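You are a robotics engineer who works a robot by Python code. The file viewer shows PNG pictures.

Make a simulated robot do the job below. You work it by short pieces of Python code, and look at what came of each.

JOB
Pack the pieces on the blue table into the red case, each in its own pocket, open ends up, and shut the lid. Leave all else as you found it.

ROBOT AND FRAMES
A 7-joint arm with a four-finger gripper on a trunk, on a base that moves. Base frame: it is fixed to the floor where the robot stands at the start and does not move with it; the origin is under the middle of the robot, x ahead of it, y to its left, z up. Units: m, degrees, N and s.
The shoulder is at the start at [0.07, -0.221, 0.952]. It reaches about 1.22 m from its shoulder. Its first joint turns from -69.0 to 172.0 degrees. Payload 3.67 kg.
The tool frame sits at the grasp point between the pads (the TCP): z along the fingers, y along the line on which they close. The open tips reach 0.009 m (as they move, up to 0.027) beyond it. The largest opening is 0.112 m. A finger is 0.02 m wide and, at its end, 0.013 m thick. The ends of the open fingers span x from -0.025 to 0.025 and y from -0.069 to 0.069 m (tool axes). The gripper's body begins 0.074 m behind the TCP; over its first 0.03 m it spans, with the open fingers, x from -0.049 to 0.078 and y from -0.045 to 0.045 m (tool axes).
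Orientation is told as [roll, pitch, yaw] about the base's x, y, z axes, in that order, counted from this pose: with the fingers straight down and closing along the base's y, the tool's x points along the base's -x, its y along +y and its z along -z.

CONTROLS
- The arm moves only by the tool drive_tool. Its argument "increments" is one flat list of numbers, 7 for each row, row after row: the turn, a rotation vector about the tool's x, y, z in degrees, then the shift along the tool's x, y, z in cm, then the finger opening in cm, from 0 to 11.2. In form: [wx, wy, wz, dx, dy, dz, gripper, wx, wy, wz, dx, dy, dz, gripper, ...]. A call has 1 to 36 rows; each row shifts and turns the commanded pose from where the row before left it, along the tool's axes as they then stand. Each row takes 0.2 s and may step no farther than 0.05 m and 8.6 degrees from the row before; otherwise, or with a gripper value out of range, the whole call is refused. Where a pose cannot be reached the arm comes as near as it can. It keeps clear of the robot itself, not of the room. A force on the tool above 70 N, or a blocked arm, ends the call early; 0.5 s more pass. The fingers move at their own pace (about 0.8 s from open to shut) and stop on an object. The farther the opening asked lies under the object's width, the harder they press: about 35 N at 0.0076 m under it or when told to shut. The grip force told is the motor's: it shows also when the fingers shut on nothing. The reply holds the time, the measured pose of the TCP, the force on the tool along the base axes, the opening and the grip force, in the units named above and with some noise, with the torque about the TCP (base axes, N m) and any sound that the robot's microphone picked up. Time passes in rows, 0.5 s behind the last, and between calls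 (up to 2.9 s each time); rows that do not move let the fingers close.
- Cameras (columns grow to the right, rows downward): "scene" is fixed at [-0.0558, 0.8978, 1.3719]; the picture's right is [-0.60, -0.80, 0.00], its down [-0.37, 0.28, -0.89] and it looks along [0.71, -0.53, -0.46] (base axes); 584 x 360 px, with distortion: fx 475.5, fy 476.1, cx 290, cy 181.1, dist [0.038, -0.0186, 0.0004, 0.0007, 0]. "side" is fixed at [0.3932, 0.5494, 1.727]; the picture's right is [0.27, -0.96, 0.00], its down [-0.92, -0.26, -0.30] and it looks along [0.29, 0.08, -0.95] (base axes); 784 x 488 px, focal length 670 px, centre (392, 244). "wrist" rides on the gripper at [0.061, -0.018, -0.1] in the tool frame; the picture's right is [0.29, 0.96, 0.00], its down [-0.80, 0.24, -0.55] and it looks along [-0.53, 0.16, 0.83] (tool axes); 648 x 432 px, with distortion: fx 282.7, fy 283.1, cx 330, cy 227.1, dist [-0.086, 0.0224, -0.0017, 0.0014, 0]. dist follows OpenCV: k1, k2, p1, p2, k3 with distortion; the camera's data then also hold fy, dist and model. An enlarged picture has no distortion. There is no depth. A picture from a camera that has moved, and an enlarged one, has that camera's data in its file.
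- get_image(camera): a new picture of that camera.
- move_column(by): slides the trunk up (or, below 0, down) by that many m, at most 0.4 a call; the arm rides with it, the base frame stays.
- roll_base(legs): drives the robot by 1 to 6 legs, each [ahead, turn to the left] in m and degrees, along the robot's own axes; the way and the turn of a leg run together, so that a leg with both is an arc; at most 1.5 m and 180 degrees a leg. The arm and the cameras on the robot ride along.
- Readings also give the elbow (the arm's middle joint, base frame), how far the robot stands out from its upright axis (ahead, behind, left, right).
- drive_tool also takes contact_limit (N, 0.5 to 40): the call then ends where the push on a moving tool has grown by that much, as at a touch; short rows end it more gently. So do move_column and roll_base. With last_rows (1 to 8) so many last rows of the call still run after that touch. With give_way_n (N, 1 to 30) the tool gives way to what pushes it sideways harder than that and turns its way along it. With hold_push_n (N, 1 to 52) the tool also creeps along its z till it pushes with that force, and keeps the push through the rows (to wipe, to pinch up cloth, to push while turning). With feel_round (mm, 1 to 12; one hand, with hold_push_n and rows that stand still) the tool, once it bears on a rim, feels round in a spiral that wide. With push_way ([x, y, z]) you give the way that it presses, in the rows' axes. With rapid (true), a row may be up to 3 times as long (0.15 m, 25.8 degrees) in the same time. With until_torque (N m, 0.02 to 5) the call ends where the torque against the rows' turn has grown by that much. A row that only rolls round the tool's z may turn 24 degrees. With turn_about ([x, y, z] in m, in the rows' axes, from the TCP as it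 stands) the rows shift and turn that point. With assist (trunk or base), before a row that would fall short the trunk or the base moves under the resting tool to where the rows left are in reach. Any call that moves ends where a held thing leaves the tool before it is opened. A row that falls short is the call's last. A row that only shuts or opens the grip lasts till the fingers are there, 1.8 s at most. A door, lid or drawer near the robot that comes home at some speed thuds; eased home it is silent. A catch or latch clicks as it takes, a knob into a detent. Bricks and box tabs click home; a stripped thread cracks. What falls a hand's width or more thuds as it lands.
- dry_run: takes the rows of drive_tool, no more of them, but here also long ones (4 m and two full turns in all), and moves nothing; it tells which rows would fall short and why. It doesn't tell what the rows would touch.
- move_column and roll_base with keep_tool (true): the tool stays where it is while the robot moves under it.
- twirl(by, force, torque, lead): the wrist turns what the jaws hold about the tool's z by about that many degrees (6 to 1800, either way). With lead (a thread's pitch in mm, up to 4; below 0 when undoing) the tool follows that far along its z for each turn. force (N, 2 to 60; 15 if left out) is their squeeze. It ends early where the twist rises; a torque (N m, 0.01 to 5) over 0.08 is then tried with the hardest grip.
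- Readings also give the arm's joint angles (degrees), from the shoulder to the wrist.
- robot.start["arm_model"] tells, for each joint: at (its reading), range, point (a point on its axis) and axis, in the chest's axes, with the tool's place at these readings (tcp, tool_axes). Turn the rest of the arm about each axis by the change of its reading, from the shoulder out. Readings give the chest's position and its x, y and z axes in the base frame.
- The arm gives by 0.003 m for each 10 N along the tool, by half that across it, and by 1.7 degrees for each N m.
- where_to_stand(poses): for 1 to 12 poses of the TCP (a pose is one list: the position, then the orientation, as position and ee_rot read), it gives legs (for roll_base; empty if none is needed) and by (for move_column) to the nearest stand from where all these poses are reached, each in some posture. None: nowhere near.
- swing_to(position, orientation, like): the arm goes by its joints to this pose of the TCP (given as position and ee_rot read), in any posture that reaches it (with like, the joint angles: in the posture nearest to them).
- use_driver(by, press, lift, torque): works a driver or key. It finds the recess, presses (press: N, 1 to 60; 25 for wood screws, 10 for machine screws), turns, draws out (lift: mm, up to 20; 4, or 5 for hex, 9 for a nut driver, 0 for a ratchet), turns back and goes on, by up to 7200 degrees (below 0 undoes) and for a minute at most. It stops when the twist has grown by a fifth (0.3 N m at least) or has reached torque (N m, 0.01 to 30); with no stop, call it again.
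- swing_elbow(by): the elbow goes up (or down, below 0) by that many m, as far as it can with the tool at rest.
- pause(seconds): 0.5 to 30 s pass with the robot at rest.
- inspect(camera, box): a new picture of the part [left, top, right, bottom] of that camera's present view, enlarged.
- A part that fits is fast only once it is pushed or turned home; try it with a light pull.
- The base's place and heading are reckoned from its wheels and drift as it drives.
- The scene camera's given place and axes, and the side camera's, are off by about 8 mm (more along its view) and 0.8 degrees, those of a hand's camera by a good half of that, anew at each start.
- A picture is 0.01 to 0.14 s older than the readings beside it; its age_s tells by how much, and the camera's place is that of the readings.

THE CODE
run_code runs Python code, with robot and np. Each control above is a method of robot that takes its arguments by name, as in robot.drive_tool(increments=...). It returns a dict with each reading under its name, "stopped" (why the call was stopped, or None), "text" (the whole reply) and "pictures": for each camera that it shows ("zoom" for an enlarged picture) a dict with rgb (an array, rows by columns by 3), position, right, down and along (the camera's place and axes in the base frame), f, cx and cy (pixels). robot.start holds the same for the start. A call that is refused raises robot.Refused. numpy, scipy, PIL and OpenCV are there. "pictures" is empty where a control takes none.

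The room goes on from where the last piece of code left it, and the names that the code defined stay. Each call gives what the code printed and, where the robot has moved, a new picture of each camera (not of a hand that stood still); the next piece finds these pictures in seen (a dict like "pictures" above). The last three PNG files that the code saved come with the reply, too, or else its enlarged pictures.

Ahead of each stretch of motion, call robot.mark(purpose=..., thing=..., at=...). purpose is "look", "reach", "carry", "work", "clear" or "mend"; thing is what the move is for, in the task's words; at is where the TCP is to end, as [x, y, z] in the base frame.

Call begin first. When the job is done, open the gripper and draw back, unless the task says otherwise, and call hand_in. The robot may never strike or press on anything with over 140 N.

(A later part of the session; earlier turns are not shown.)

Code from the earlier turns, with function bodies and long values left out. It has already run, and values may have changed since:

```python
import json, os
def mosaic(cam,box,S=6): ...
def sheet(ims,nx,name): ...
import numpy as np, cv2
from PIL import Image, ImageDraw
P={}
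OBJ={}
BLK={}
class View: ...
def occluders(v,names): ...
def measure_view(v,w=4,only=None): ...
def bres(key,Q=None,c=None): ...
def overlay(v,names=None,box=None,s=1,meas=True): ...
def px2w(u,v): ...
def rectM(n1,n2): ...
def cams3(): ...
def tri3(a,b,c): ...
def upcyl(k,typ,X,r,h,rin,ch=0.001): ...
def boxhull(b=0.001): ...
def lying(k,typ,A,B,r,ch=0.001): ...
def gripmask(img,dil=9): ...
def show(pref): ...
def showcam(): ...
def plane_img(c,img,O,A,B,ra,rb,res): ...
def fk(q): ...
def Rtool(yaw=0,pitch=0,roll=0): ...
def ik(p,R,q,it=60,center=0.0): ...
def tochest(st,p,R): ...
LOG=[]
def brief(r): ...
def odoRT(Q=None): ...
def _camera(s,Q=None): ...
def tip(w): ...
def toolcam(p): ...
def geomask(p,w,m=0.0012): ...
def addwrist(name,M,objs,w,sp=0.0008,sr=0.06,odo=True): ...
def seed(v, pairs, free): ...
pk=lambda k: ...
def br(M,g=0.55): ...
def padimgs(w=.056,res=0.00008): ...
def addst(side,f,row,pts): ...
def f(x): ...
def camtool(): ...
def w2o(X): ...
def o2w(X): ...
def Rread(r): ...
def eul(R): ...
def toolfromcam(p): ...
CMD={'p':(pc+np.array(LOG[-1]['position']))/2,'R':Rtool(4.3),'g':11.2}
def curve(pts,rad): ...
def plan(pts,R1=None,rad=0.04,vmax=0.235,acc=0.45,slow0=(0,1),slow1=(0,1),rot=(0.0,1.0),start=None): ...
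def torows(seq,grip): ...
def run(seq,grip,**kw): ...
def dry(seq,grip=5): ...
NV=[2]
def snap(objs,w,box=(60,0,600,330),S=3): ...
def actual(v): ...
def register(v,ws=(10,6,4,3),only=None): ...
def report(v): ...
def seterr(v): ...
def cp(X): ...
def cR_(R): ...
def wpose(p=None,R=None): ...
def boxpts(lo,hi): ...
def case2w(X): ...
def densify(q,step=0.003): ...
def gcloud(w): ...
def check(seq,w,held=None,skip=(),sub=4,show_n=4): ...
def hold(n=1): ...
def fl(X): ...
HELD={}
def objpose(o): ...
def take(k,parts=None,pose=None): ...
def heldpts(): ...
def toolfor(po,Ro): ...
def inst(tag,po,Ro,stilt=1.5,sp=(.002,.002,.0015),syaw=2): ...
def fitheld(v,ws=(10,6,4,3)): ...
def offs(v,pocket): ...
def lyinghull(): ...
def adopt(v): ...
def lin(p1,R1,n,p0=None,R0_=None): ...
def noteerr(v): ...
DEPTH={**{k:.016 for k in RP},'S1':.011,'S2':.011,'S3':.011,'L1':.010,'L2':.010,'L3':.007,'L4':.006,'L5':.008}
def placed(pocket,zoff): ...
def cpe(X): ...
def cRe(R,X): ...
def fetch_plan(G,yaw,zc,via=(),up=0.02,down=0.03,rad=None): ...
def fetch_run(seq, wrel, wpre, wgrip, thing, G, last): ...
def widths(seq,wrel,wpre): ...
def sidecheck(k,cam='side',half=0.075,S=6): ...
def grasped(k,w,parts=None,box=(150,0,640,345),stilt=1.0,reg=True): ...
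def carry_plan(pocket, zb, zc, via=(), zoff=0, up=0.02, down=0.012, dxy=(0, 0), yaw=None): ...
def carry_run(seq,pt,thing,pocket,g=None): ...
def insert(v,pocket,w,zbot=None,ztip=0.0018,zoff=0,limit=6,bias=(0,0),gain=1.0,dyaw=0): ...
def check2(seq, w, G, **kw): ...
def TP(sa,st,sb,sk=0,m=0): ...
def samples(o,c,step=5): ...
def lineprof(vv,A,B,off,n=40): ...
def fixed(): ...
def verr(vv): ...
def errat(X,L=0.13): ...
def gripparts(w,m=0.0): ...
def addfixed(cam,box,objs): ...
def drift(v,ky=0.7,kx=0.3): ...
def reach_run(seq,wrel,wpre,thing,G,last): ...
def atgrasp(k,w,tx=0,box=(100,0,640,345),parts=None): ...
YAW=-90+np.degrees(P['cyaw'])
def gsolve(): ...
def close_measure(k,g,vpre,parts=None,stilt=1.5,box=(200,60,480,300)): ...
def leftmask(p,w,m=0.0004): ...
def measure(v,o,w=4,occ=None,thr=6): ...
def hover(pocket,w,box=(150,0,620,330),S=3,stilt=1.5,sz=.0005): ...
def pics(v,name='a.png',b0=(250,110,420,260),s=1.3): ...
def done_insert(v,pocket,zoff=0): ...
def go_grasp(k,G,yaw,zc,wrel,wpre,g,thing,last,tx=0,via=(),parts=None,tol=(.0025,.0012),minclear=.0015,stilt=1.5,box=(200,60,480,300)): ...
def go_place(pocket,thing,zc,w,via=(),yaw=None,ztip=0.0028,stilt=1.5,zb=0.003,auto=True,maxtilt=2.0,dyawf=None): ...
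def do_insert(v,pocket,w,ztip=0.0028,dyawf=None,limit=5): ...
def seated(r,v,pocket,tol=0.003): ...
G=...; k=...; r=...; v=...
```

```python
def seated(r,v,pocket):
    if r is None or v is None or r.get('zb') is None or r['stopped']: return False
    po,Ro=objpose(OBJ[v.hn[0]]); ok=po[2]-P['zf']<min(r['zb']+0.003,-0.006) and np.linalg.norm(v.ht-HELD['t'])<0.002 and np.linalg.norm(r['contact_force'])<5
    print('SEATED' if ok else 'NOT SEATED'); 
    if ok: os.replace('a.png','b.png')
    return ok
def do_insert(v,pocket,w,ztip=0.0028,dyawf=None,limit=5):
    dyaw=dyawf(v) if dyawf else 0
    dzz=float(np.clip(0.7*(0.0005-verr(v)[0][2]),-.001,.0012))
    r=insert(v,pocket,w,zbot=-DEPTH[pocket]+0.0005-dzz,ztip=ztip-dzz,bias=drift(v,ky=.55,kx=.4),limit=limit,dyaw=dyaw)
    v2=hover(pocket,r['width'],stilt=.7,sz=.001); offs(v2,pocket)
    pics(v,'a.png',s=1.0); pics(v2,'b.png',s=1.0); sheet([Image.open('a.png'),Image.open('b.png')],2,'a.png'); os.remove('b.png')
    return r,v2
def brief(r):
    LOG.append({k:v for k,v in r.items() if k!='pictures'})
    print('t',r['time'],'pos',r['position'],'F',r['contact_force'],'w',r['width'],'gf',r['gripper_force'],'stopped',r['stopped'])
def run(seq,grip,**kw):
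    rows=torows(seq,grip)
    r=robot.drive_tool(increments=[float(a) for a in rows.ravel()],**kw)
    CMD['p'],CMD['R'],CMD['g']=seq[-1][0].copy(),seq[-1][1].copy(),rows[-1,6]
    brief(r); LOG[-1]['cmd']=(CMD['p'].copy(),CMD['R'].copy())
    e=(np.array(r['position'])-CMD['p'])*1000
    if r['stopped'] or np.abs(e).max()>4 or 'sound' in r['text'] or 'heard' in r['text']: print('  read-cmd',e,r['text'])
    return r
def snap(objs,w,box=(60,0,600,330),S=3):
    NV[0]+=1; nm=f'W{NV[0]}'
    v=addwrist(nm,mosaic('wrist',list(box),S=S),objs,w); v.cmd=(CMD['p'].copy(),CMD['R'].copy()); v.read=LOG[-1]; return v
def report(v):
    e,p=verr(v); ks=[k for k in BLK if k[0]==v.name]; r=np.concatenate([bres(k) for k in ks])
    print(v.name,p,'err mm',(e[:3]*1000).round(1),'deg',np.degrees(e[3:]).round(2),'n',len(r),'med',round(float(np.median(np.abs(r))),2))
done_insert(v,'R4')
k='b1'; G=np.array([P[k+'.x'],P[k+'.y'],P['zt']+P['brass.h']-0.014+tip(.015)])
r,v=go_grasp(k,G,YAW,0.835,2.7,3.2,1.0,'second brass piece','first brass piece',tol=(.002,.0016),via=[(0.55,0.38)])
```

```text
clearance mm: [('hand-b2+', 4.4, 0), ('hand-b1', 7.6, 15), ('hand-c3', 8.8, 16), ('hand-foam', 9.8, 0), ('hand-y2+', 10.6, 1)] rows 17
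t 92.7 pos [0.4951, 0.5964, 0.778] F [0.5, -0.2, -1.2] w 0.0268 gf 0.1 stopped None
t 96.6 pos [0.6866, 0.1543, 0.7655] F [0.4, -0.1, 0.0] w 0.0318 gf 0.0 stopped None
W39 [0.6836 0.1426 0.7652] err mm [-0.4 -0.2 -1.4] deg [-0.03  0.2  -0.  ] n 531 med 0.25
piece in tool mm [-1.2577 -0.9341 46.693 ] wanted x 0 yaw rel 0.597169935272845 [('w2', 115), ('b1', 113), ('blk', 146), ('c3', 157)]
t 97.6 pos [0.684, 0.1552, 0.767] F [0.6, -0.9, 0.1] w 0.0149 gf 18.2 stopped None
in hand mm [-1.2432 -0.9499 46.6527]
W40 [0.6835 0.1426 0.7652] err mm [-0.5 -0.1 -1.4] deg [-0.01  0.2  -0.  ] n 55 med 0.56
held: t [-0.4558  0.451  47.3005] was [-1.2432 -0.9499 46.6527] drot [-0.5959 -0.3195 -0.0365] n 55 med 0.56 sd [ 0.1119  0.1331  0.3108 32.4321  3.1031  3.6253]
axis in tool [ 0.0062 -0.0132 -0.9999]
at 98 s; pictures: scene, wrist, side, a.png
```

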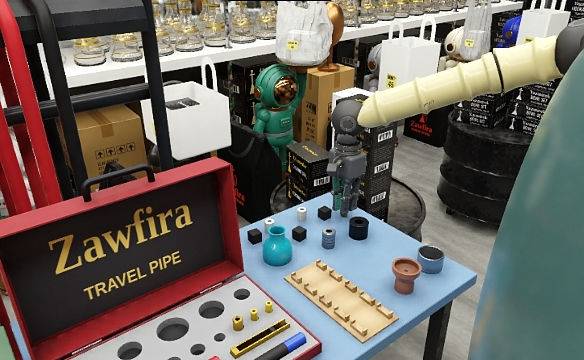

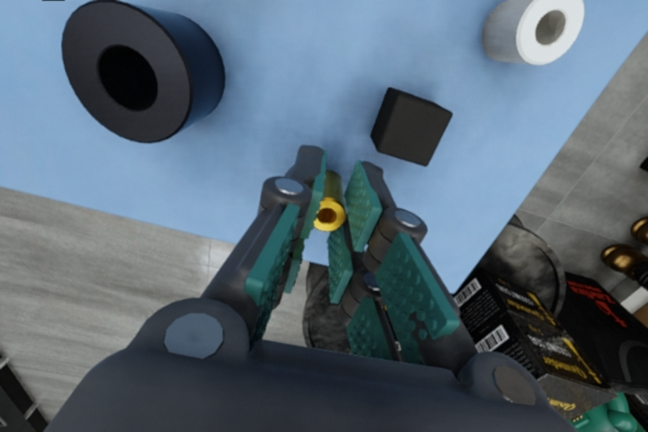

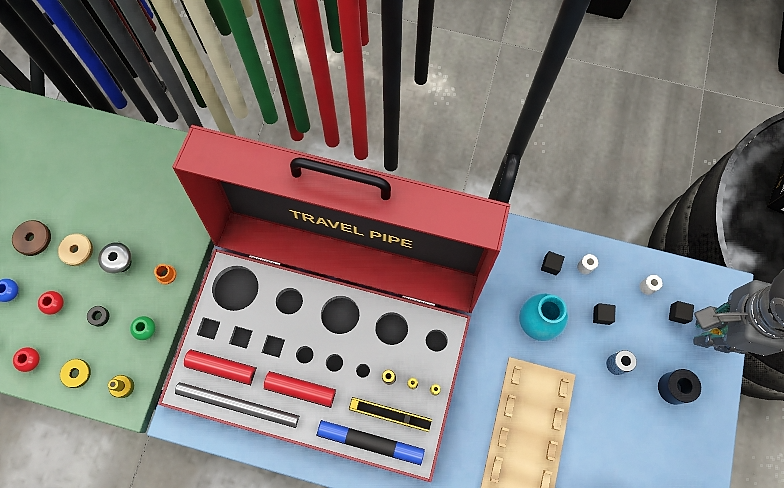

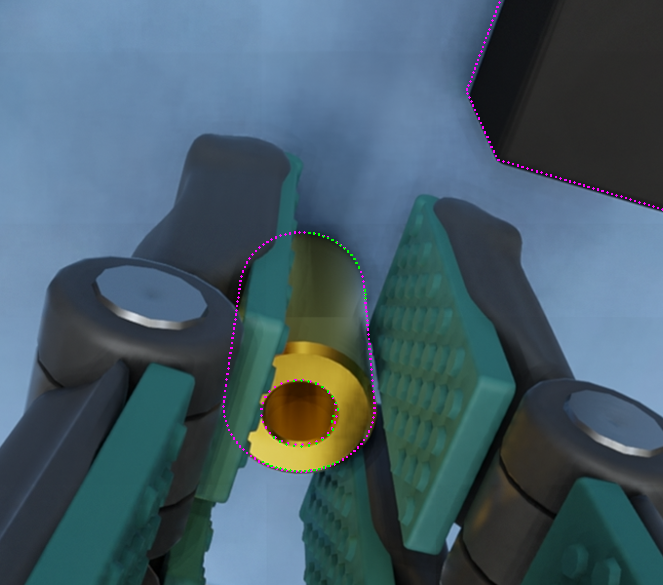

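```python
r,v=go_place('R3','second brass piece to its pocket',0.832,r['width'],yaw=YAW,via=[(0.53,0.37)],zb=.0035)
if seated(r,v,'R3'):
    done_insert(v,'R3')
    k='w2'; G=np.array([P[k+'.x'],P[k+'.y'],P['zt']+P['white.h']-0.010+tip(.022)])
    r,v=go_grasp(k,G,YAW,0.838,2.7,3.8,1.7,'first white piece','second brass piece',tol=(.0022,.0018),via=[(0.545,0.39)])
```

```text
clearance mm: [('held-foam', 3.4, 17), ('hand-c3', 7.6, 0), ('hand-b2+', 8.8, 17), ('held-b2+', 16.2, 15), ('hand-red1+', 22.8, 17)] rows 18
t 102.2 pos [0.494, 0.6335, 0.7923] F [0.0, 0.4, 0.8] w 0.0149 gf 17.3 stopped None
W41 [0.4937 0.6225 0.7929] err mm [-2.6 -0.8 -0.4] deg [ 0.1   0.17 -0.01] n 231 med 0.15
held: t [-0.434   0.4497 47.6095] was [-0.4558  0.451  47.3005] drot [0.3379 0.4728 0.0469] n 51 med 0.22 sd [ 0.1238  0.167   0.3721 33.4496  3.5783  3.4434]
piece-pocket mm [-1.5065 -0.4094  2.6571] eul [ 0.2683 -0.2959 -0.0243] case yaw 0.5900957878965734
hover err [-2.6273 -0.8103 -0.44  ] post mean [-1.1917 -0.2508  0.4348] drift [0.4243 0.3077]
gap 2.66 shift [1.0819 0.1054] dz -18.82 bottom ends at -16.16
t 103.8 pos [0.4946, 0.6345, 0.7748] F [-0.5, 0.0, -0.1] w 0.0149 gf 17.2 stopped None
W42 [0.4952 0.6224 0.7747] err mm [-2.2 -1.   0.2] deg [0.11 0.21 0.01] n 195 med 0.17
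held: t [-0.2999  0.4006 47.3833] was [-0.434   0.4497 47.6095] drot [-0.7697 -0.0669 -0.1628] n 35 med 0.56 sd [ 0.2856  0.6083  0.7211 33.8687  8.4019  5.4908]
piece-pocket mm [ -0.1105  -0.3958 -15.2762] eul [ 0.2178 -1.0249  0.1535] case yaw 0.5900957878965734
SEATED
clearance mm: [('hand-b1+', 4.8, 1), ('hand-foam', 7.3, 0), ('hand-w2', 7.5, 15), ('hand-b2+', 9.8, 1), ('hand-red1+', 10.6, 0)] rows 17
t 104.3 pos [0.4948, 0.6342, 0.7746] F [0.9, -0.2, -0.1] w 0.0273 gf 0.1 stopped None
t 108.7 pos [0.738, 0.2515, 0.7658] F [-0.3, 0.2, 0.7] w 0.038 gf 0.1 stopped None
W43 [0.7373 0.2404 0.7646] err mm [-1.9 -0.2 -0.7] deg [-0.07  0.1   0.02] n 330 med 0.24
piece in tool mm [-0.4414  0.647  46.1322] wanted x 0 yaw rel 0.6075877651313419 [('w1', 22), ('w2', 127), ('blk', 31), ('c2', 117), ('c3', 33)]
t 109.6 pos [0.7388, 0.2527, 0.7656] F [0.1, 0.3, 0.3] w 0.0221 gf 17.2 stopped None
in hand mm [-0.4255  0.6569 46.1218]
W44 [0.7374 0.2403 0.7646] err mm [-1.9 -0.3 -0.7] deg [-0.07  0.12  0.01] n 89 med 0.22
held: t [-1.0703  0.0817 45.5774] was [-0.4255  0.6569 46.1218] drot [ 0.1149 -0.734  -0.1415] n 89 med 0.22 sd [ 0.0852  0.0993  0.2342 30.5246  3.3094  2.9973]
axis in tool [ 0.0121  0.0011 -0.9999]
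at 110 s; pictures: scene, wrist, side, b.png, a.png
```

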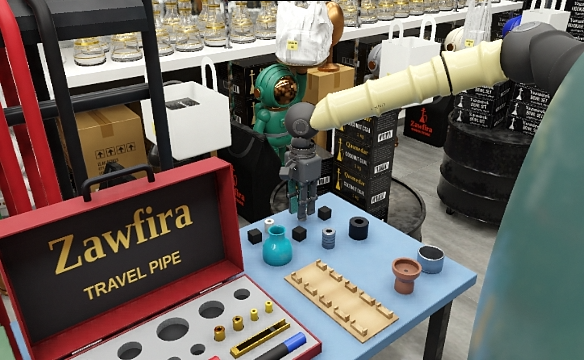

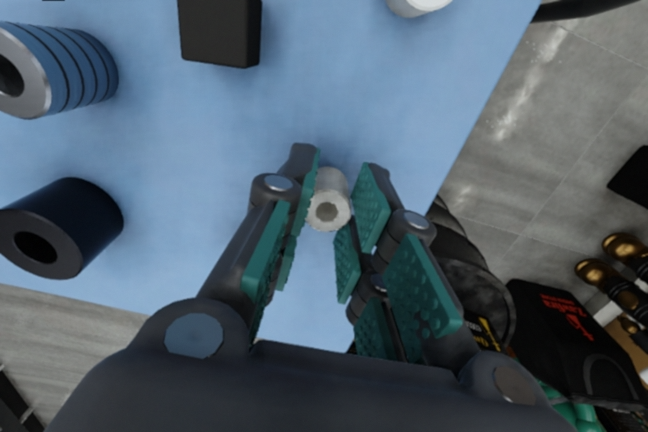

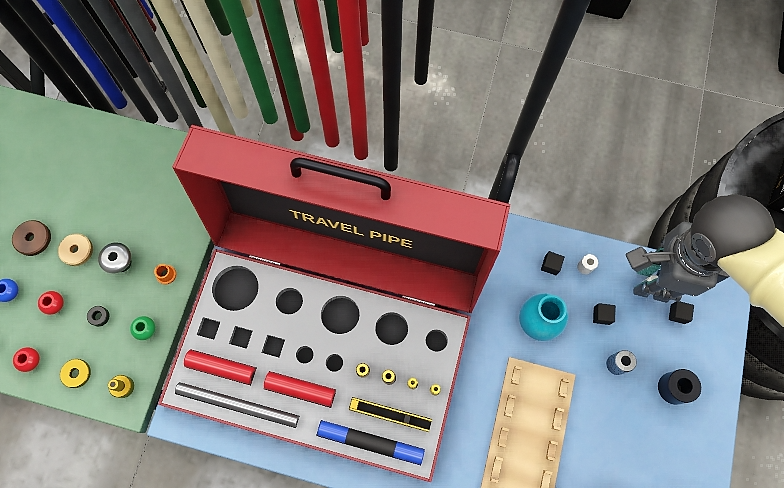

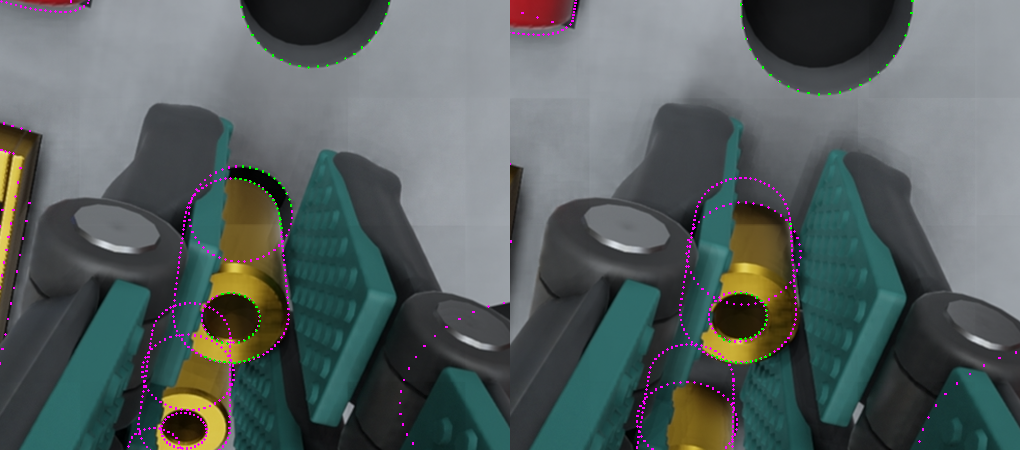

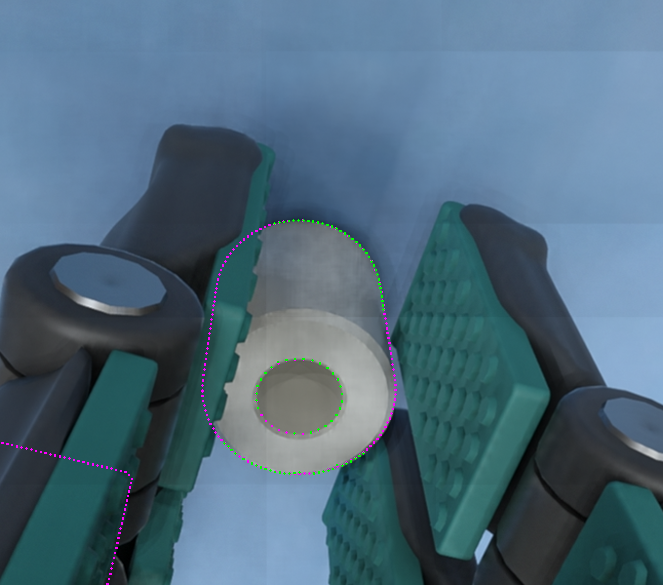

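```python
r,v=go_place('R2','first white piece to its pocket',0.832,r['width'],yaw=YAW,via=[(0.54,0.34)],zb=.0035)
if seated(r,v,'R2'):
    done_insert(v,'R2')
    k='w1'; G=np.array([P[k+'.x'],P[k+'.y'],P['zt']+P['white.h']-0.0095+tip(.022)])
    r,v=go_grasp(k,G,YAW,0.842,3.2,3.8,1.7,'second white piece','first white piece',tol=(.0022,.0018),via=[(0.53,0.365)])
```

```text
clearance mm: [('held-foam', 3.4, 17), ('hand-b1+', 12.8, 17), ('hand-c3', 13.6, 0), ('held-b1+', 17.6, 15), ('hand-red1+', 19.1, 17)] rows 18
t 114.2 pos [0.4934, 0.677, 0.7922] F [0.3, -0.3, 0.4] w 0.0221 gf 17.2 stopped None
W45 [0.4947 0.6651 0.7923] err mm [-1.8 -1.9  0.6] deg [0.03 0.1  0.01] n 243 med 0.17
held: t [-0.879   0.0195 45.4428] was [-1.0703  0.0817 45.5774] drot [-0.0355  0.1539 -0.1666] n 84 med 0.23 sd [ 0.1213  0.1347  0.2987 32.1793  4.1272  4.1868]
piece-pocket mm [-0.539  -1.3247  4.2026] eul [-0.4701  0.0634  0.3083] case yaw 0.5810147890220078
hover err [-1.843  -1.9435  0.577 ] post mean [-1.3312 -0.3774  0.4071] drift [0.0547 0.8614]
gap 4.2 shift [0.4827 0.4649] dz -19.65 bottom ends at -15.45
t 115.8 pos [0.4957, 0.6785, 0.7749] F [-0.5, -1.9, 2.0] w 0.0221 gf 16.6 stopped None
W46 [0.4955 0.6666 0.7729] err mm [-1.5 -0.9  0.9] deg [-0.    0.14  0.02] n 213 med 0.14
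held: t [-1.1538  0.1623 45.7175] was [-0.879   0.0195 45.4428] drot [-0.1265 -0.2058 -0.1684] n 65 med 0.17 sd [ 0.2579  0.4123  0.4795 32.79    7.4699  7.0387]
piece-pocket mm [  0.3744  -0.0818 -15.4157] eul [-0.7069 -0.0253  0.4847] case yaw 0.5810147890220078
SEATED
clearance mm: [('hand-w2+', 4.2, 0), ('hand-foam', 5.5, 0), ('hand-red1+', 7.4, 0), ('hand-w1', 7.6, 17), ('hand-c1', 14.4, 17)] rows 18
t 116.5 pos [0.4957, 0.6779, 0.7728] F [0.0, -0.1, 0.5] w 0.0321 gf 0.1 stopped None
t 120.6 pos [0.7439, 0.351, 0.766] F [0.5, 0.4, -0.8] w 0.038 gf 0.1 stopped None
W47 [0.7429 0.3379 0.7656] err mm [-2.5 -0.7 -0.1] deg [0.01 0.14 0.05] n 385 med 0.24
piece in tool mm [ 0.1678  0.8941 47.1037] wanted x 0 yaw rel 0.6304329482109239 [('w1', 117), ('diff', 12), ('blk', 12), ('c1', 162), ('c2', 82)]
t 121.6 pos [0.7438, 0.349, 0.7654] F [-0.1, 0.4, -0.6] w 0.0216 gf 17.2 stopped None
in hand mm [ 0.201   0.8417 47.1123]
W48 [0.7429 0.338  0.7656] err mm [-2.5 -0.7 -0.1] deg [0.   0.14 0.04] n 77 med 0.28
held: t [ 0.5192 -0.1162 46.154 ] was [ 0.201   0.8417 47.1123] drot [0.4153 0.1362 0.067 ] n 77 med 0.28 sd [ 0.0803  0.0989  0.2827 29.6927  4.9909  3.8547]
axis in tool [-0.0018  0.0061 -1.    ]
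at 122 s; pictures: scene, wrist, side, b.png, a.png
```

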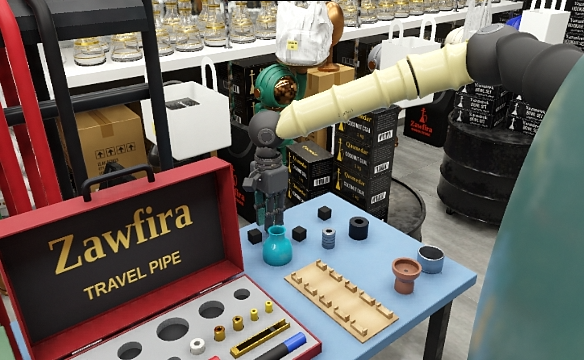

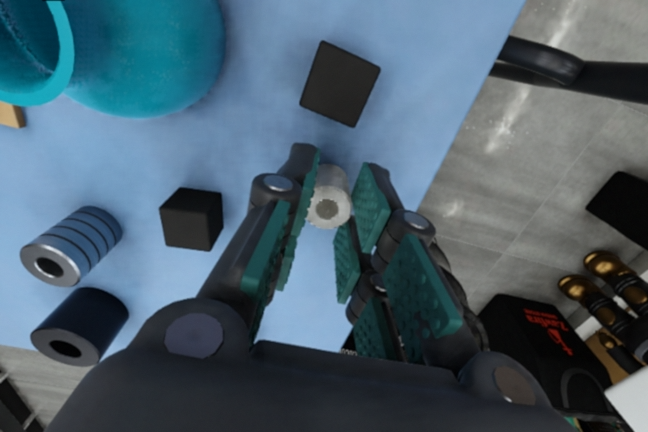

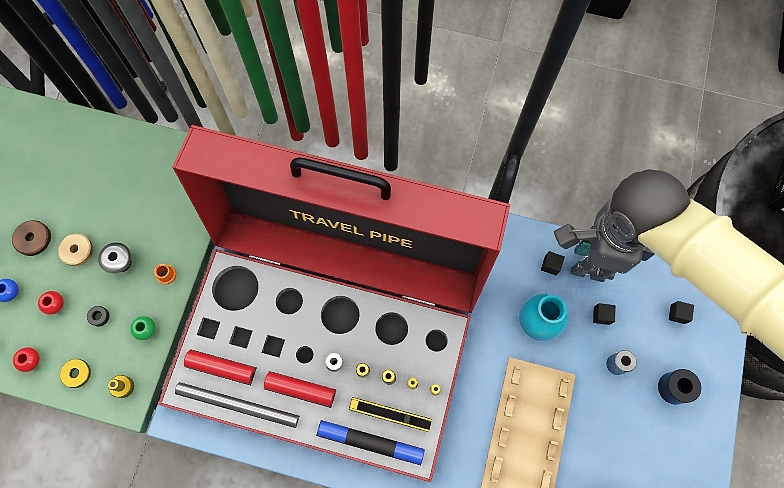

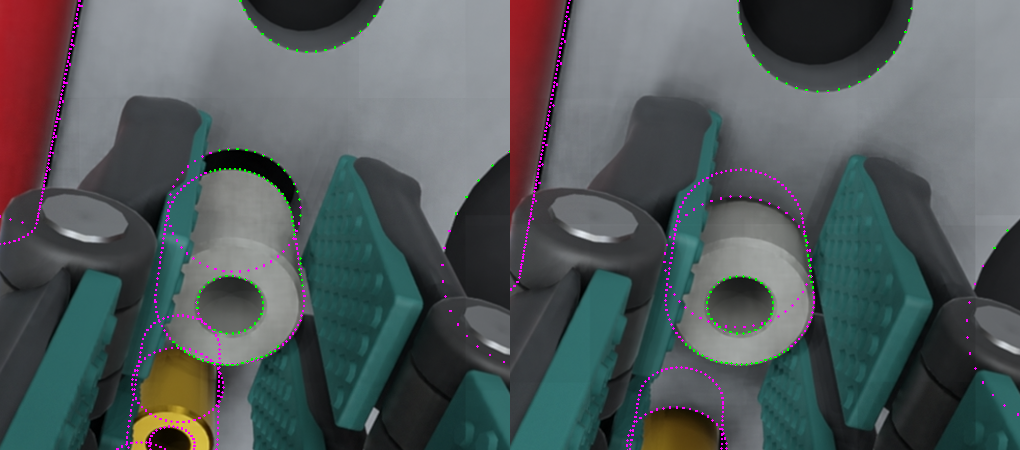

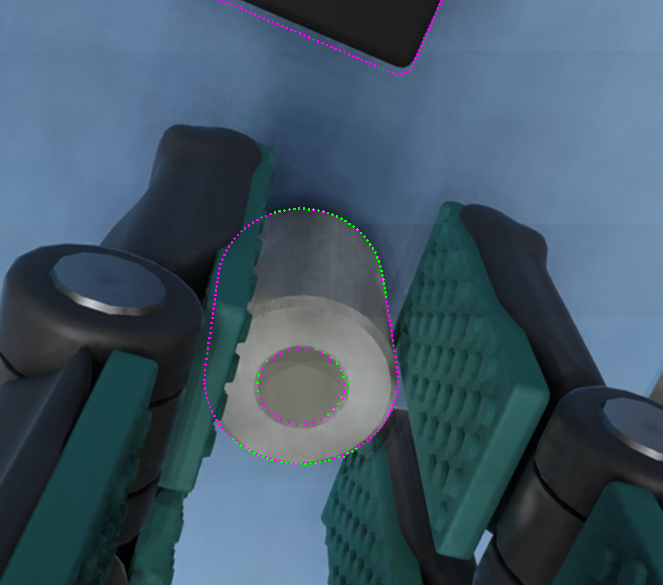

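```python
r,v=go_place('R1','second white piece to its pocket',0.858,r['width'],yaw=YAW,via=[(0.52,0.355)],zb=.0035)
def cubeG(k): return np.array([P[k+'.x'],P[k+'.y'],P['zt']+P['cube.h']-0.0095+tip(.026)]),-90+np.degrees(P[k+'.yaw'])
if seated(r,v,'R1'):
    done_insert(v,'R1')
    G,yw=cubeG('c1')
    r,v=go_grasp('c1',G,yw,0.842,3.2,4.0,2.1,'first coal cube','second white piece',tol=(.003,.0018),via=[(0.52,0.37)],stilt=.7)
```

```text
clearance mm: [('held-foam', 3.4, 18), ('hand-c1', 14.0, 0), ('hand-w2+', 14.6, 18), ('held-vaserim', 19.1, 5), ('hand-red1+', 19.5, 18)] rows 19
t 125.7 pos [0.4929, 0.7221, 0.7917] F [0.0, 0.3, 0.2] w 0.0216 gf 17.4 stopped None
W49 [0.4938 0.7094 0.7917] err mm [-2.4 -1.4 -0.5] deg [0.06 0.15 0.04] n 244 med 0.19
held: t [ 0.8548 -0.2546 45.3771] was [ 0.5192 -0.1162 46.154 ] drot [-0.5112 -0.6064  0.0539] n 84 med 0.37 sd [ 0.1189  0.134   0.3105 32.0307  4.2503  4.3668]
piece-pocket mm [-1.242  -0.3477  3.6729] eul [-0.3905 -0.0822 -0.1221] case yaw 0.5908513636509136
hover err [-2.4378 -1.3801 -0.5059] post mean [-1.3124 -0.4819  0.4699] drift [0.3002 0.494 ]
gap 3.67 shift [ 0.9423 -0.1432] dz -19.88 bottom ends at -16.2
t 127.2 pos [0.4953, 0.7214, 0.7736] F [-0.3, 0.5, 0.8] w 0.0216 gf 17.0 stopped None
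W50 [0.4957 0.7094 0.7733] err mm [-1.5 -1.2  1. ] deg [0.09 0.13 0.06] n 198 med 0.19
held: t [ 0.5319 -0.2104 45.6365] was [ 0.8548 -0.2546 45.3771] drot [ 0.1614 -0.2899 -0.2494] n 66 med 0.25 sd [ 0.2616  0.4063  0.4834 33.0163  7.4996  7.1278]
piece-pocket mm [  0.7461  -0.6413 -14.9842] eul [-0.6565  0.0533  0.1537] case yaw 0.5908513636509136
SEATED
clearance mm: [('hand-w1+', 3.5, 0), ('hand-foam', 5.8, 0), ('hand-c1', 7.1, 18), ('hand-red1+', 8.0, 0), ('hand-vaserim', 11.0, 14)] rows 19
t 127.8 pos [0.4955, 0.7211, 0.7733] F [1.0, -0.6, 0.0] w 0.0319 gf 0.1 stopped None
t 132.1 pos [0.7324, 0.4015, 0.7613] F [-0.1, 0.0, -0.2] w 0.0399 gf 0.0 stopped None
W51 [0.7328 0.3898 0.7609] err mm [-0.7 -0.7 -0.9] deg [-0.32  0.03  0.02] n 205 med 0.41
piece in tool mm [ 0.2316 -1.3631 42.3869] wanted x 0 yaw rel 0.05966467562902977 [('diff', 24), ('c1', 137), ('vaserim', 44)]
t 132.9 pos [0.7319, 0.4014, 0.7614] F [0.3, 0.6, -0.1] w 0.0261 gf 20.7 stopped None
in hand mm [ 0.0992 -1.2974 42.6722]
W52 [0.7327 0.39   0.7612] err mm [-0.8 -0.5 -0.6] deg [-0.28 -0.02  0.04] n 77 med 0.03
held: t [ 0.2223  0.2976 42.5526] was [ 0.0992 -1.2974 42.6722] drot [0.031  0.1666 0.2093] n 77 med 0.03 sd [0.1144 0.0932 0.2992 5.9365 8.2734 9.8427]
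axis in tool [-0.0072  0.0024 -1.    ]
at 133 s; pictures: scene, wrist, side, b.png, a.png
```

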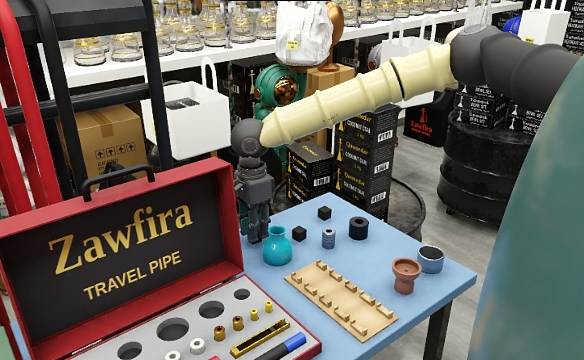

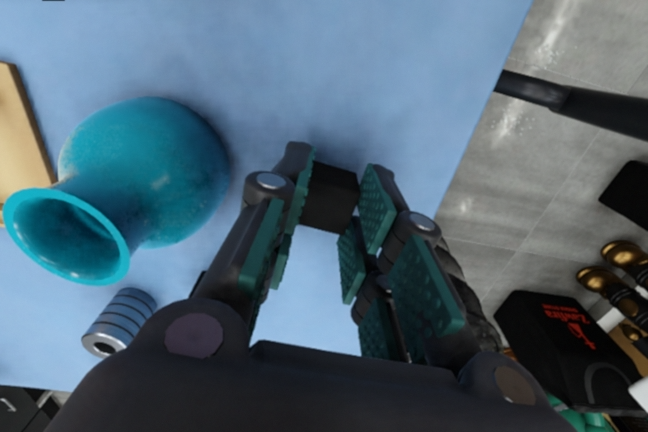

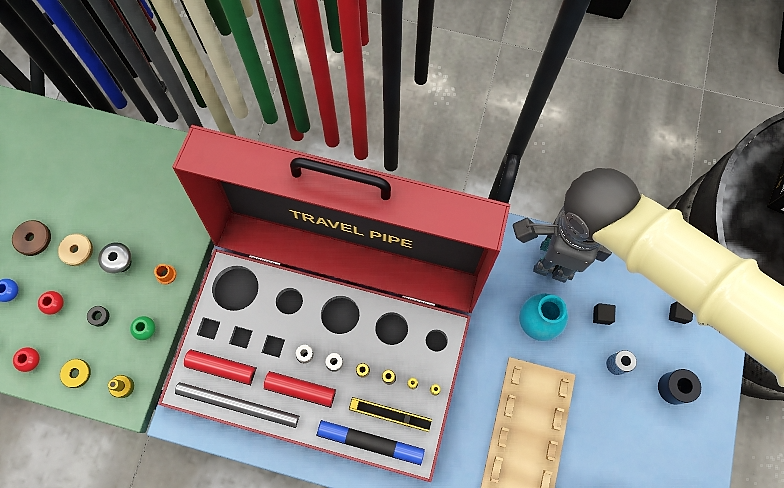

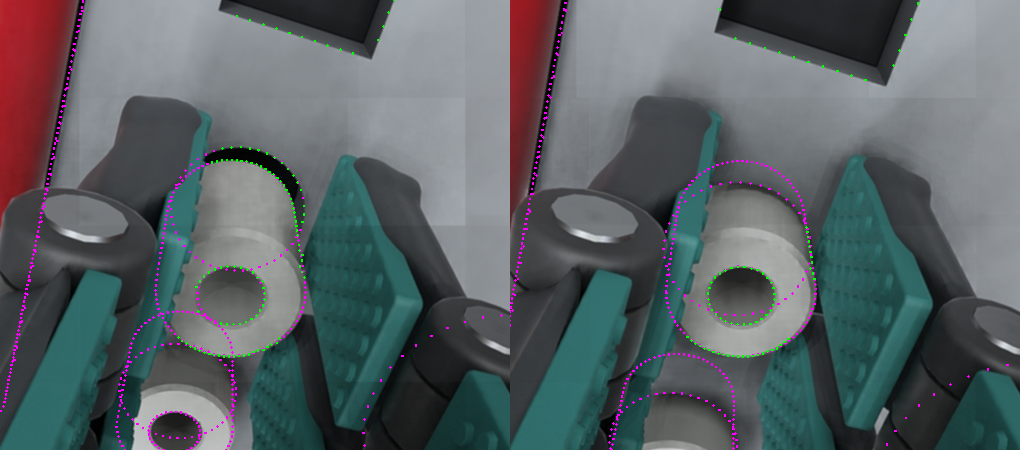

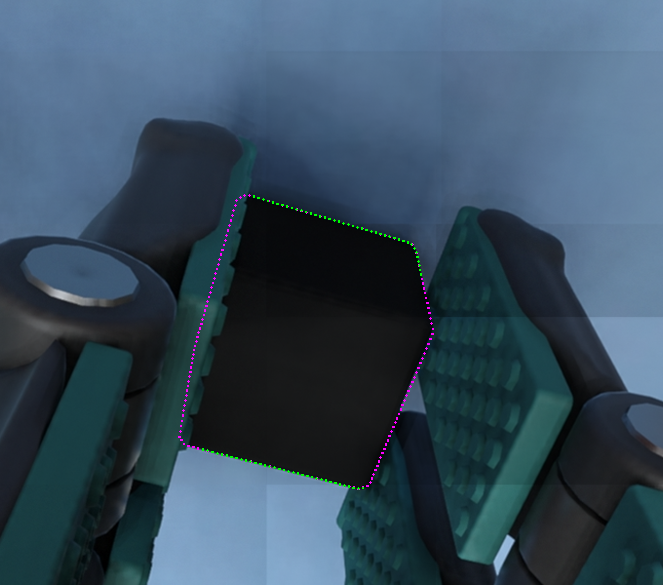

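```python
FIX=[False]
_hover=hover
def hover(pocket,w,box=(150,0,620,330),S=3,stilt=1.5,sz=.0005):
    v=_hover(pocket,w,box,S,stilt,sz)
    if FIX[0]:
        v.fit=(v.ht,v.hR); p,R=actual(v); inst(v.hn[0],p+R@HELD['t'],R@HELD['R'],stilt); v.ht,v.hR=HELD['t'].copy(),HELD['R'].copy()
        for q in v.hn: measure_view(v,3,only=[q])
    return v
def squarecube():
    HELD['t'][1]=0.0001; HELD['R']=Rtool(-90).T; FIX[0]=True
def cubeyaw(v):
    p,R=actual(v); d=np.degrees(P['cyaw'])-(eul(R)[2]+90); return d if abs(d)>0.35 else 0
squarecube()
r,v=go_place('S1','first coal cube to its pocket',0.855,r['width'],yaw=YAW,via=[(0.52,0.37)],zb=.0035,stilt=.5,dyawf=cubeyaw)
if seated(r,v,'S1'):
    done_insert(v,'S1'); FIX[0]=False
    G,yw=cubeG('c2')
    r,v=go_grasp('c2',G,yw,0.83,3.5,4.0,2.1,'second coal cube','first coal cube',tol=(.003,.0018),via=[(0.535,0.34)],stilt=.7)
```

```text
clearance mm: [('held-foam', 3.4, 21), ('held-vaserim', 14.8, 4), ('hand-red2+', 15.1, 21), ('held-wallL', 15.3, 21), ('hand-wallL', 17.3, 21)] rows 22
t 137.8 pos [0.4915, 0.87, 0.7887] F [-0.4, -0.2, 0.1] w 0.0261 gf 20.8 stopped None
W53 [0.4917 0.8582 0.7892] err mm [-2.6 -0.9  0.5] deg [-0.17 -0.05  0.06] n 115 med 0.07
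held: t [ 0.1753  0.3354 42.5223] was [ 0.2223  0.1    42.5526] drot [-0.0754  0.0595  0.1292] n 31 med 0.04 sd [0.2369 0.3336 0.4791 7.219  8.3717 8.2626]
piece-pocket mm [-1.1453 -0.3208  3.995 ] eul [-0.1323 -0.1143  0.6392] case yaw 0.5990531266440821
hover err [-2.5558 -0.9066  0.5179] post mean [-1.2742 -0.5319  0.5411] drift [0.3627 0.2061]
gap 4.0 shift [0.7823 0.1173] dz -14.48 bottom ends at -10.49
t 138.9 pos [0.4923, 0.8701, 0.7747] F [-0.5, 0.1, 0.7] w 0.0261 gf 20.8 stopped None
W54 [0.4929 0.8585 0.7742] err mm [-2.1 -0.7 -0. ] deg [-0.12  0.05  0.04] n 96 med 0.1
held: t [ 0.1429  0.2945 42.5202] was [ 0.2223  0.1    42.5526] drot [-0.0088  0.005   0.1661] n 28 med 0.03 sd [ 0.418   0.6339  0.9342  9.0466 12.1319 11.8364]
piece-pocket mm [  0.0593  -0.0114 -11.0067] eul [-0.0805 -0.0243  0.6186] case yaw 0.5990531266440821
SEATED
clearance mm: [('hand-c1+', 4.6, 0), ('hand-wallL', 4.7, 0), ('hand-red2+', 5.3, 0), ('hand-foam', 6.7, 0), ('hand-c2', 7.1, 20)] rows 21
t 139.5 pos [0.4923, 0.8702, 0.7747] F [-0.2, 0.5, -0.5] w 0.0344 gf 0.0 stopped None
t 144.3 pos [0.6768, 0.3104, 0.761] F [-0.2, 0.4, -0.7] w 0.0402 gf 0.1 stopped None
W55 [0.6757 0.2985 0.7615] err mm [-0.9 -1.6 -0.5] deg [-0.09 -0.12  0.07] n 447 med 0.43
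piece in tool mm [ 1.2244 -0.6788 42.9962] wanted x 0 yaw rel 0.0995185729207968 [('diff', 152), ('blk', 51), ('c2', 137), ('c3', 60), ('vaserim', 47)]
t 145.2 pos [0.6763, 0.3106, 0.7615] F [-1.0, 0.5, 0.6] w 0.0261 gf 19.5 stopped None
in hand mm [ 1.3124 -0.6912 42.9558]
W56 [0.6756 0.2985 0.7615] err mm [-0.9 -1.5 -0.5] deg [-0.06 -0.08  0.05] n 77 med 0.03
held: t [ 1.3404  0.1874 43.0802] was [ 1.3124 -0.6912 42.9558] drot [-0.2292 -0.2426 -0.1498] n 77 med 0.03 sd [0.1257 0.0787 0.3079 5.2387 7.9398 8.1427]
axis in tool [ 0.0036 -0.0016 -1.    ]
at 145 s; pictures: scene, wrist, side, b.png, a.png
```

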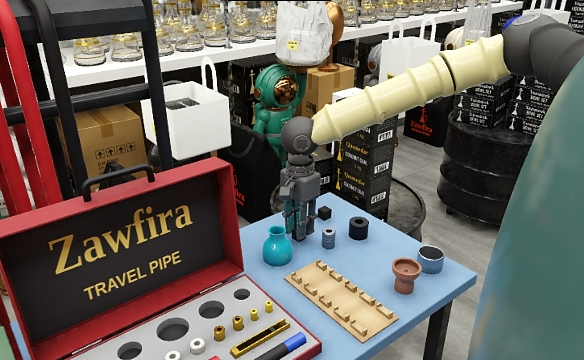

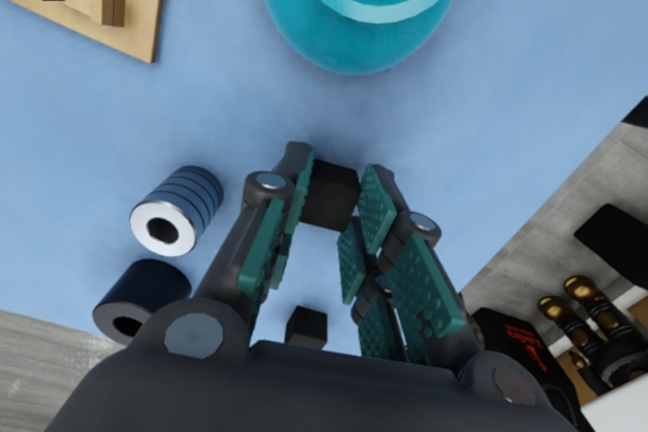

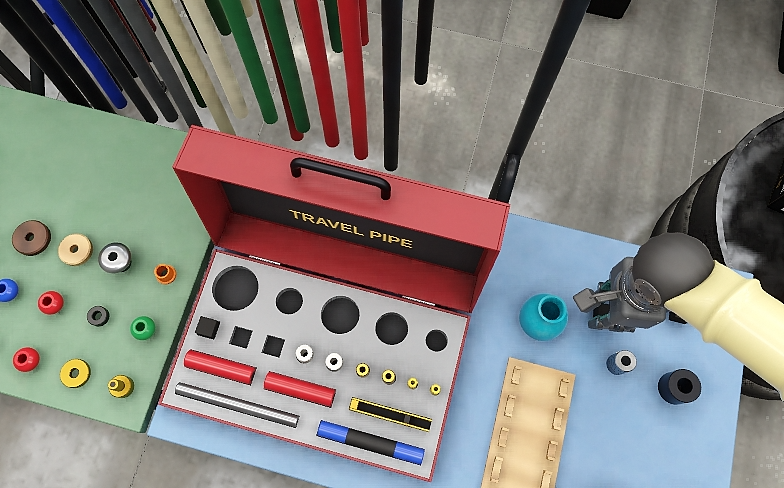

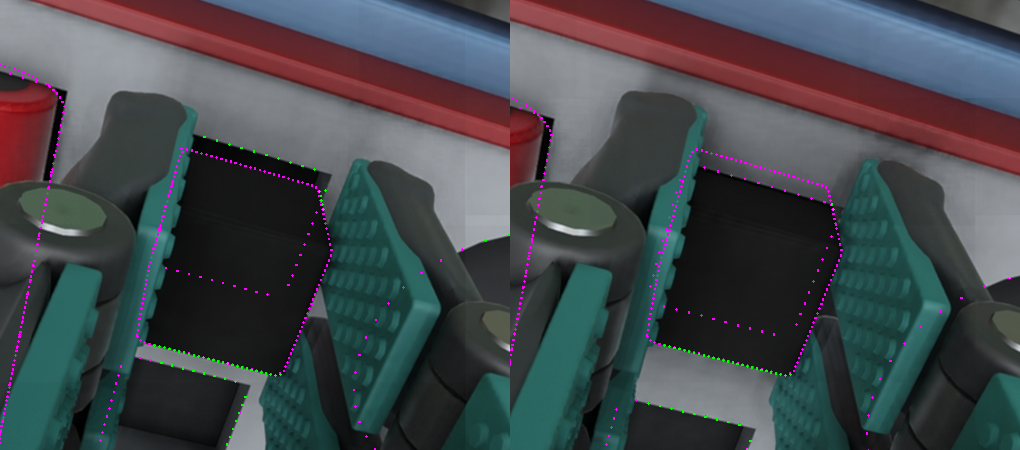

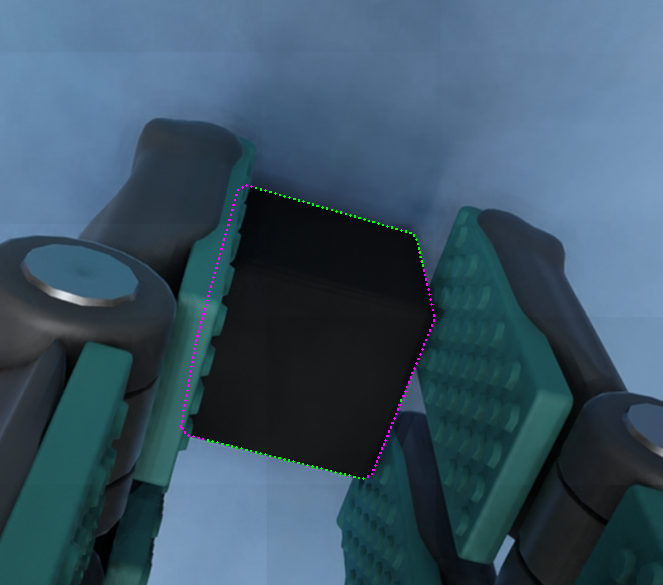

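```python
squarecube()
r,v=go_place('S2','second coal cube to its pocket',0.825,r['width'],yaw=YAW,via=[(0.53,0.33)],zb=.0035,stilt=.5,dyawf=cubeyaw)
if seated(r,v,'S2'):
    done_insert(v,'S2'); FIX[0]=False
    G,yw=cubeG('c3')
    r,v=go_grasp('c3',G,yw,0.828,3.5,4.0,2.1,'third coal cube','second coal cube',tol=(.003,.0018),via=[(0.535,0.35)],stilt=.7)
    os.remove('a.png')
```

```text
clearance mm: [('held-foam', 3.5, 18), ('hand-c1+', 13.7, 18), ('hand-red2+', 15.4, 18), ('held-b1+', 19.3, 12), ('held-b2+', 19.3, 11)] rows 19
t 149.5 pos [0.493, 0.8191, 0.7886] F [0.7, -1.3, 0.0] w 0.0261 gf 20.4 stopped None
W57 [0.4931 0.8078 0.7886] err mm [-1.8 -0.3 -0.5] deg [-0.05 -0.08 -0.15] n 122 med 0.07
held: t [ 1.4104  0.1344 43.1019] was [ 1.3404  0.1    43.0802] drot [ 0.0042 -0.0176 -0.1219] n 33 med 0.02 sd [0.1785 0.2286 0.392  7.0017 7.7018 8.1572]
piece-pocket mm [-0.0346  0.4178  2.8899] eul [ 0.0002 -0.1395  0.4165] case yaw 0.6152831504145061
hover err [-1.8102 -0.2666 -0.5098] post mean [-1.4719 -0.5323  0.4643] drift [-0.0147 -0.1462]
gap 2.89 shift [ 0.0502 -0.2714] dz -14.1 bottom ends at -11.21
t 150.8 pos [0.4933, 0.8186, 0.7762] F [0.4, 0.3, -0.5] w 0.0261 gf 20.5 stopped None
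W58 [0.494  0.8071 0.7749] err mm [-1.  -0.7 -0.2] deg [-0.09 -0.02 -0.15] n 111 med 0.1
held: t [ 1.2439  0.1323 43.2666] was [ 1.3404  0.1    43.0802] drot [ 0.0905 -0.1302 -0.0776] n 27 med 0.07 sd [ 0.3643  0.5569  0.8794  8.9837 11.3976 11.5978]
piece-pocket mm [  0.8253  -0.3491 -10.8595] eul [-0.0425 -0.0808  0.4144] case yaw 0.6152831504145061
SEATED
clearance mm: [('hand-c2+', 3.9, 0), ('hand-red2+', 6.2, 0), ('hand-c3', 7.0, 20), ('hand-foam', 7.4, 0), ('hand-c1+', 13.7, 0)] rows 22
t 151.4 pos [0.4935, 0.8186, 0.7759] F [-0.1, 0.1, -0.6] w 0.0345 gf 0.0 stopped None
t 156.2 pos [0.7096, 0.201, 0.7612] F [0.6, -0.7, 0.0] w 0.0393 gf 0.0 stopped None
W59 [0.7091 0.1888 0.7607] err mm [-0.8 -0.6 -1.5] deg [-0.12  0.13 -0.13] n 238 med 0.11
piece in tool mm [ 0.1141 -0.4796 42.1595] wanted x 0 yaw rel -0.0873154615868077 [('blk', 103), ('c3', 135)]
t 156.7 pos [0.7091, 0.2011, 0.7607] F [-0.3, 0.1, 0.1] w 0.0257 gf 14.4 stopped None
in hand mm [ 0.1011 -0.4959 42.1345]
W60 [0.7091 0.1888 0.7606] err mm [-0.8 -0.6 -1.5] deg [-0.12  0.13 -0.13] n 74 med 0.07
held: t [-0.1741  0.3776 41.7426] was [ 0.1011 -0.4959 42.1345] drot [0.0424 0.6963 0.0476] n 74 med 0.07 sd [ 0.1212  0.0841  0.2967  6.1938  8.631  10.3952]
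axis in tool [-0.0137 -0.0006 -0.9999]
at 157 s; pictures: scene, wrist, side, b.png
```

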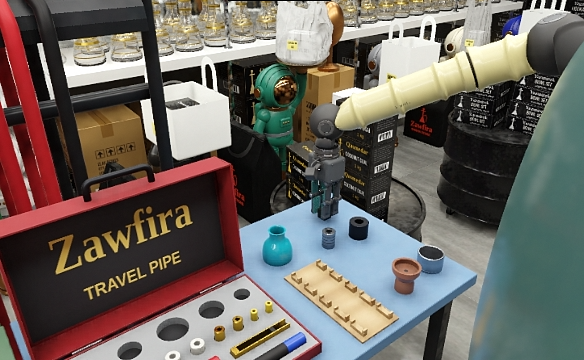

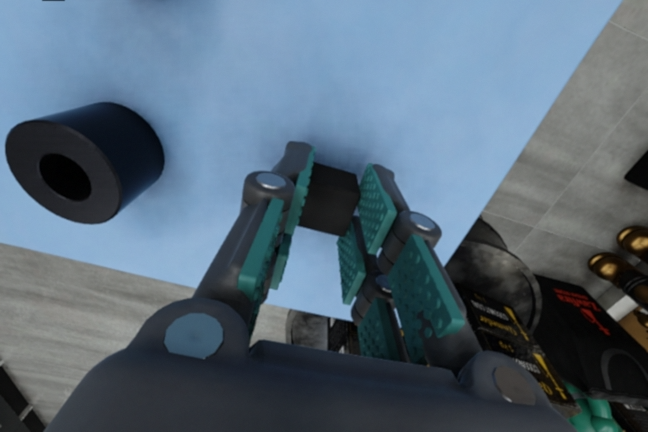

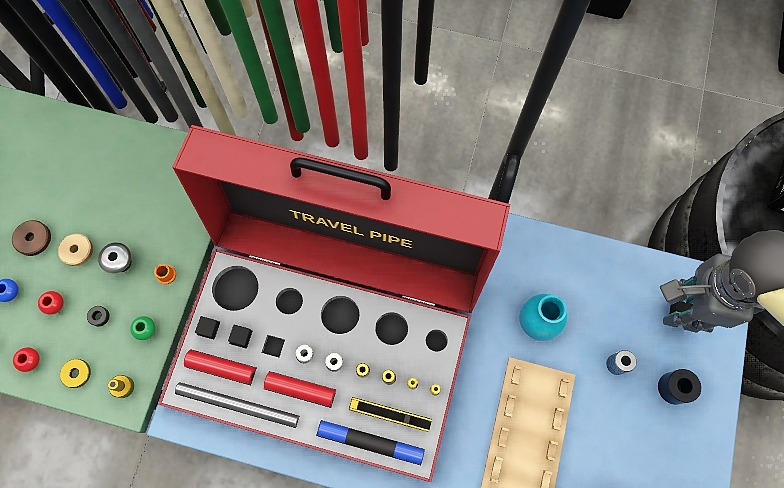

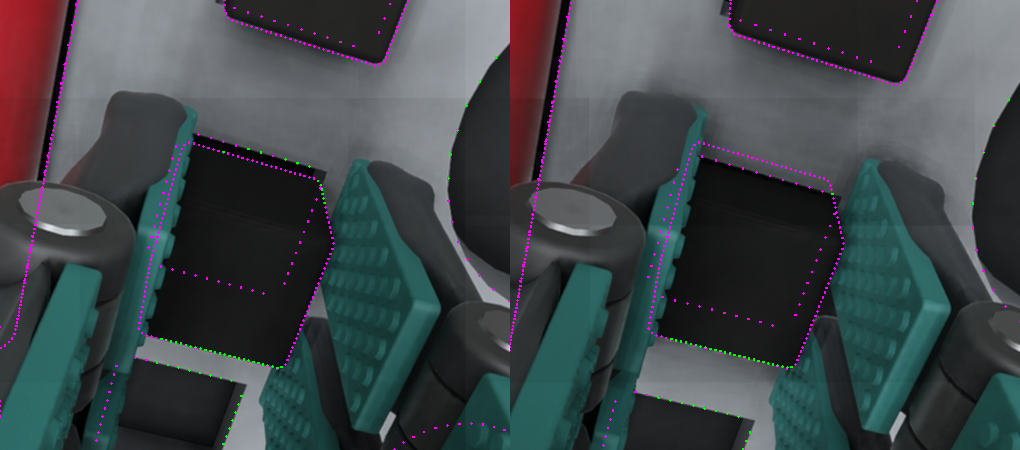

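```python
squarecube()
r,v=go_place('S3','third coal cube to its pocket',0.828,r['width'],yaw=YAW,via=[(0.53,0.37)],zb=.0035,stilt=.5,dyawf=cubeyaw)
if seated(r,v,'S3'):
    done_insert(v,'S3'); FIX[0]=False
    k='diff'; G=np.array([P[k+'.x'],P[k+'.y'],P['zt']+P['diff.h']-0.018+tip(.029)])
    r,v=go_grasp(k,G,YAW,0.828,3.5,4.6,2.4,'ribbed steel piece','third coal cube',tol=(.0025,.002),via=[(0.54,0.40)])
    show(['diff','blk'])
```

```text
clearance mm: [('held-foam', 3.5, 19), ('hand-c2+', 12.0, 19), ('hand-w1+', 14.4, 19), ('hand-red2+', 14.7, 19), ('hand-red1+', 14.7, 19)] rows 20
t 161.2 pos [0.4962, 0.7723, 0.7868] F [-0.3, 0.4, -1.5] w 0.0257 gf 20.3 stopped None
W61 [0.4964 0.7588 0.7871] err mm [ 1.  -0.7 -0.7] deg [-0.07  0.1   0.35] n 129 med 0.09
held: t [-0.2336  0.3344 41.5693] was [-0.1741  0.1    41.7426] drot [-0.0283  0.1163 -0.1567] n 32 med 0.05 sd [0.1788 0.1995 0.3547 7.4024 7.7795 8.4249]
piece-pocket mm [ 2.5047 -0.1206  2.7705] eul [-0.0204  0.0445  0.9225] case yaw 0.6075895696486252
NOT INSERTED
at 161 s; pictures: scene, wrist, side, a.png
```

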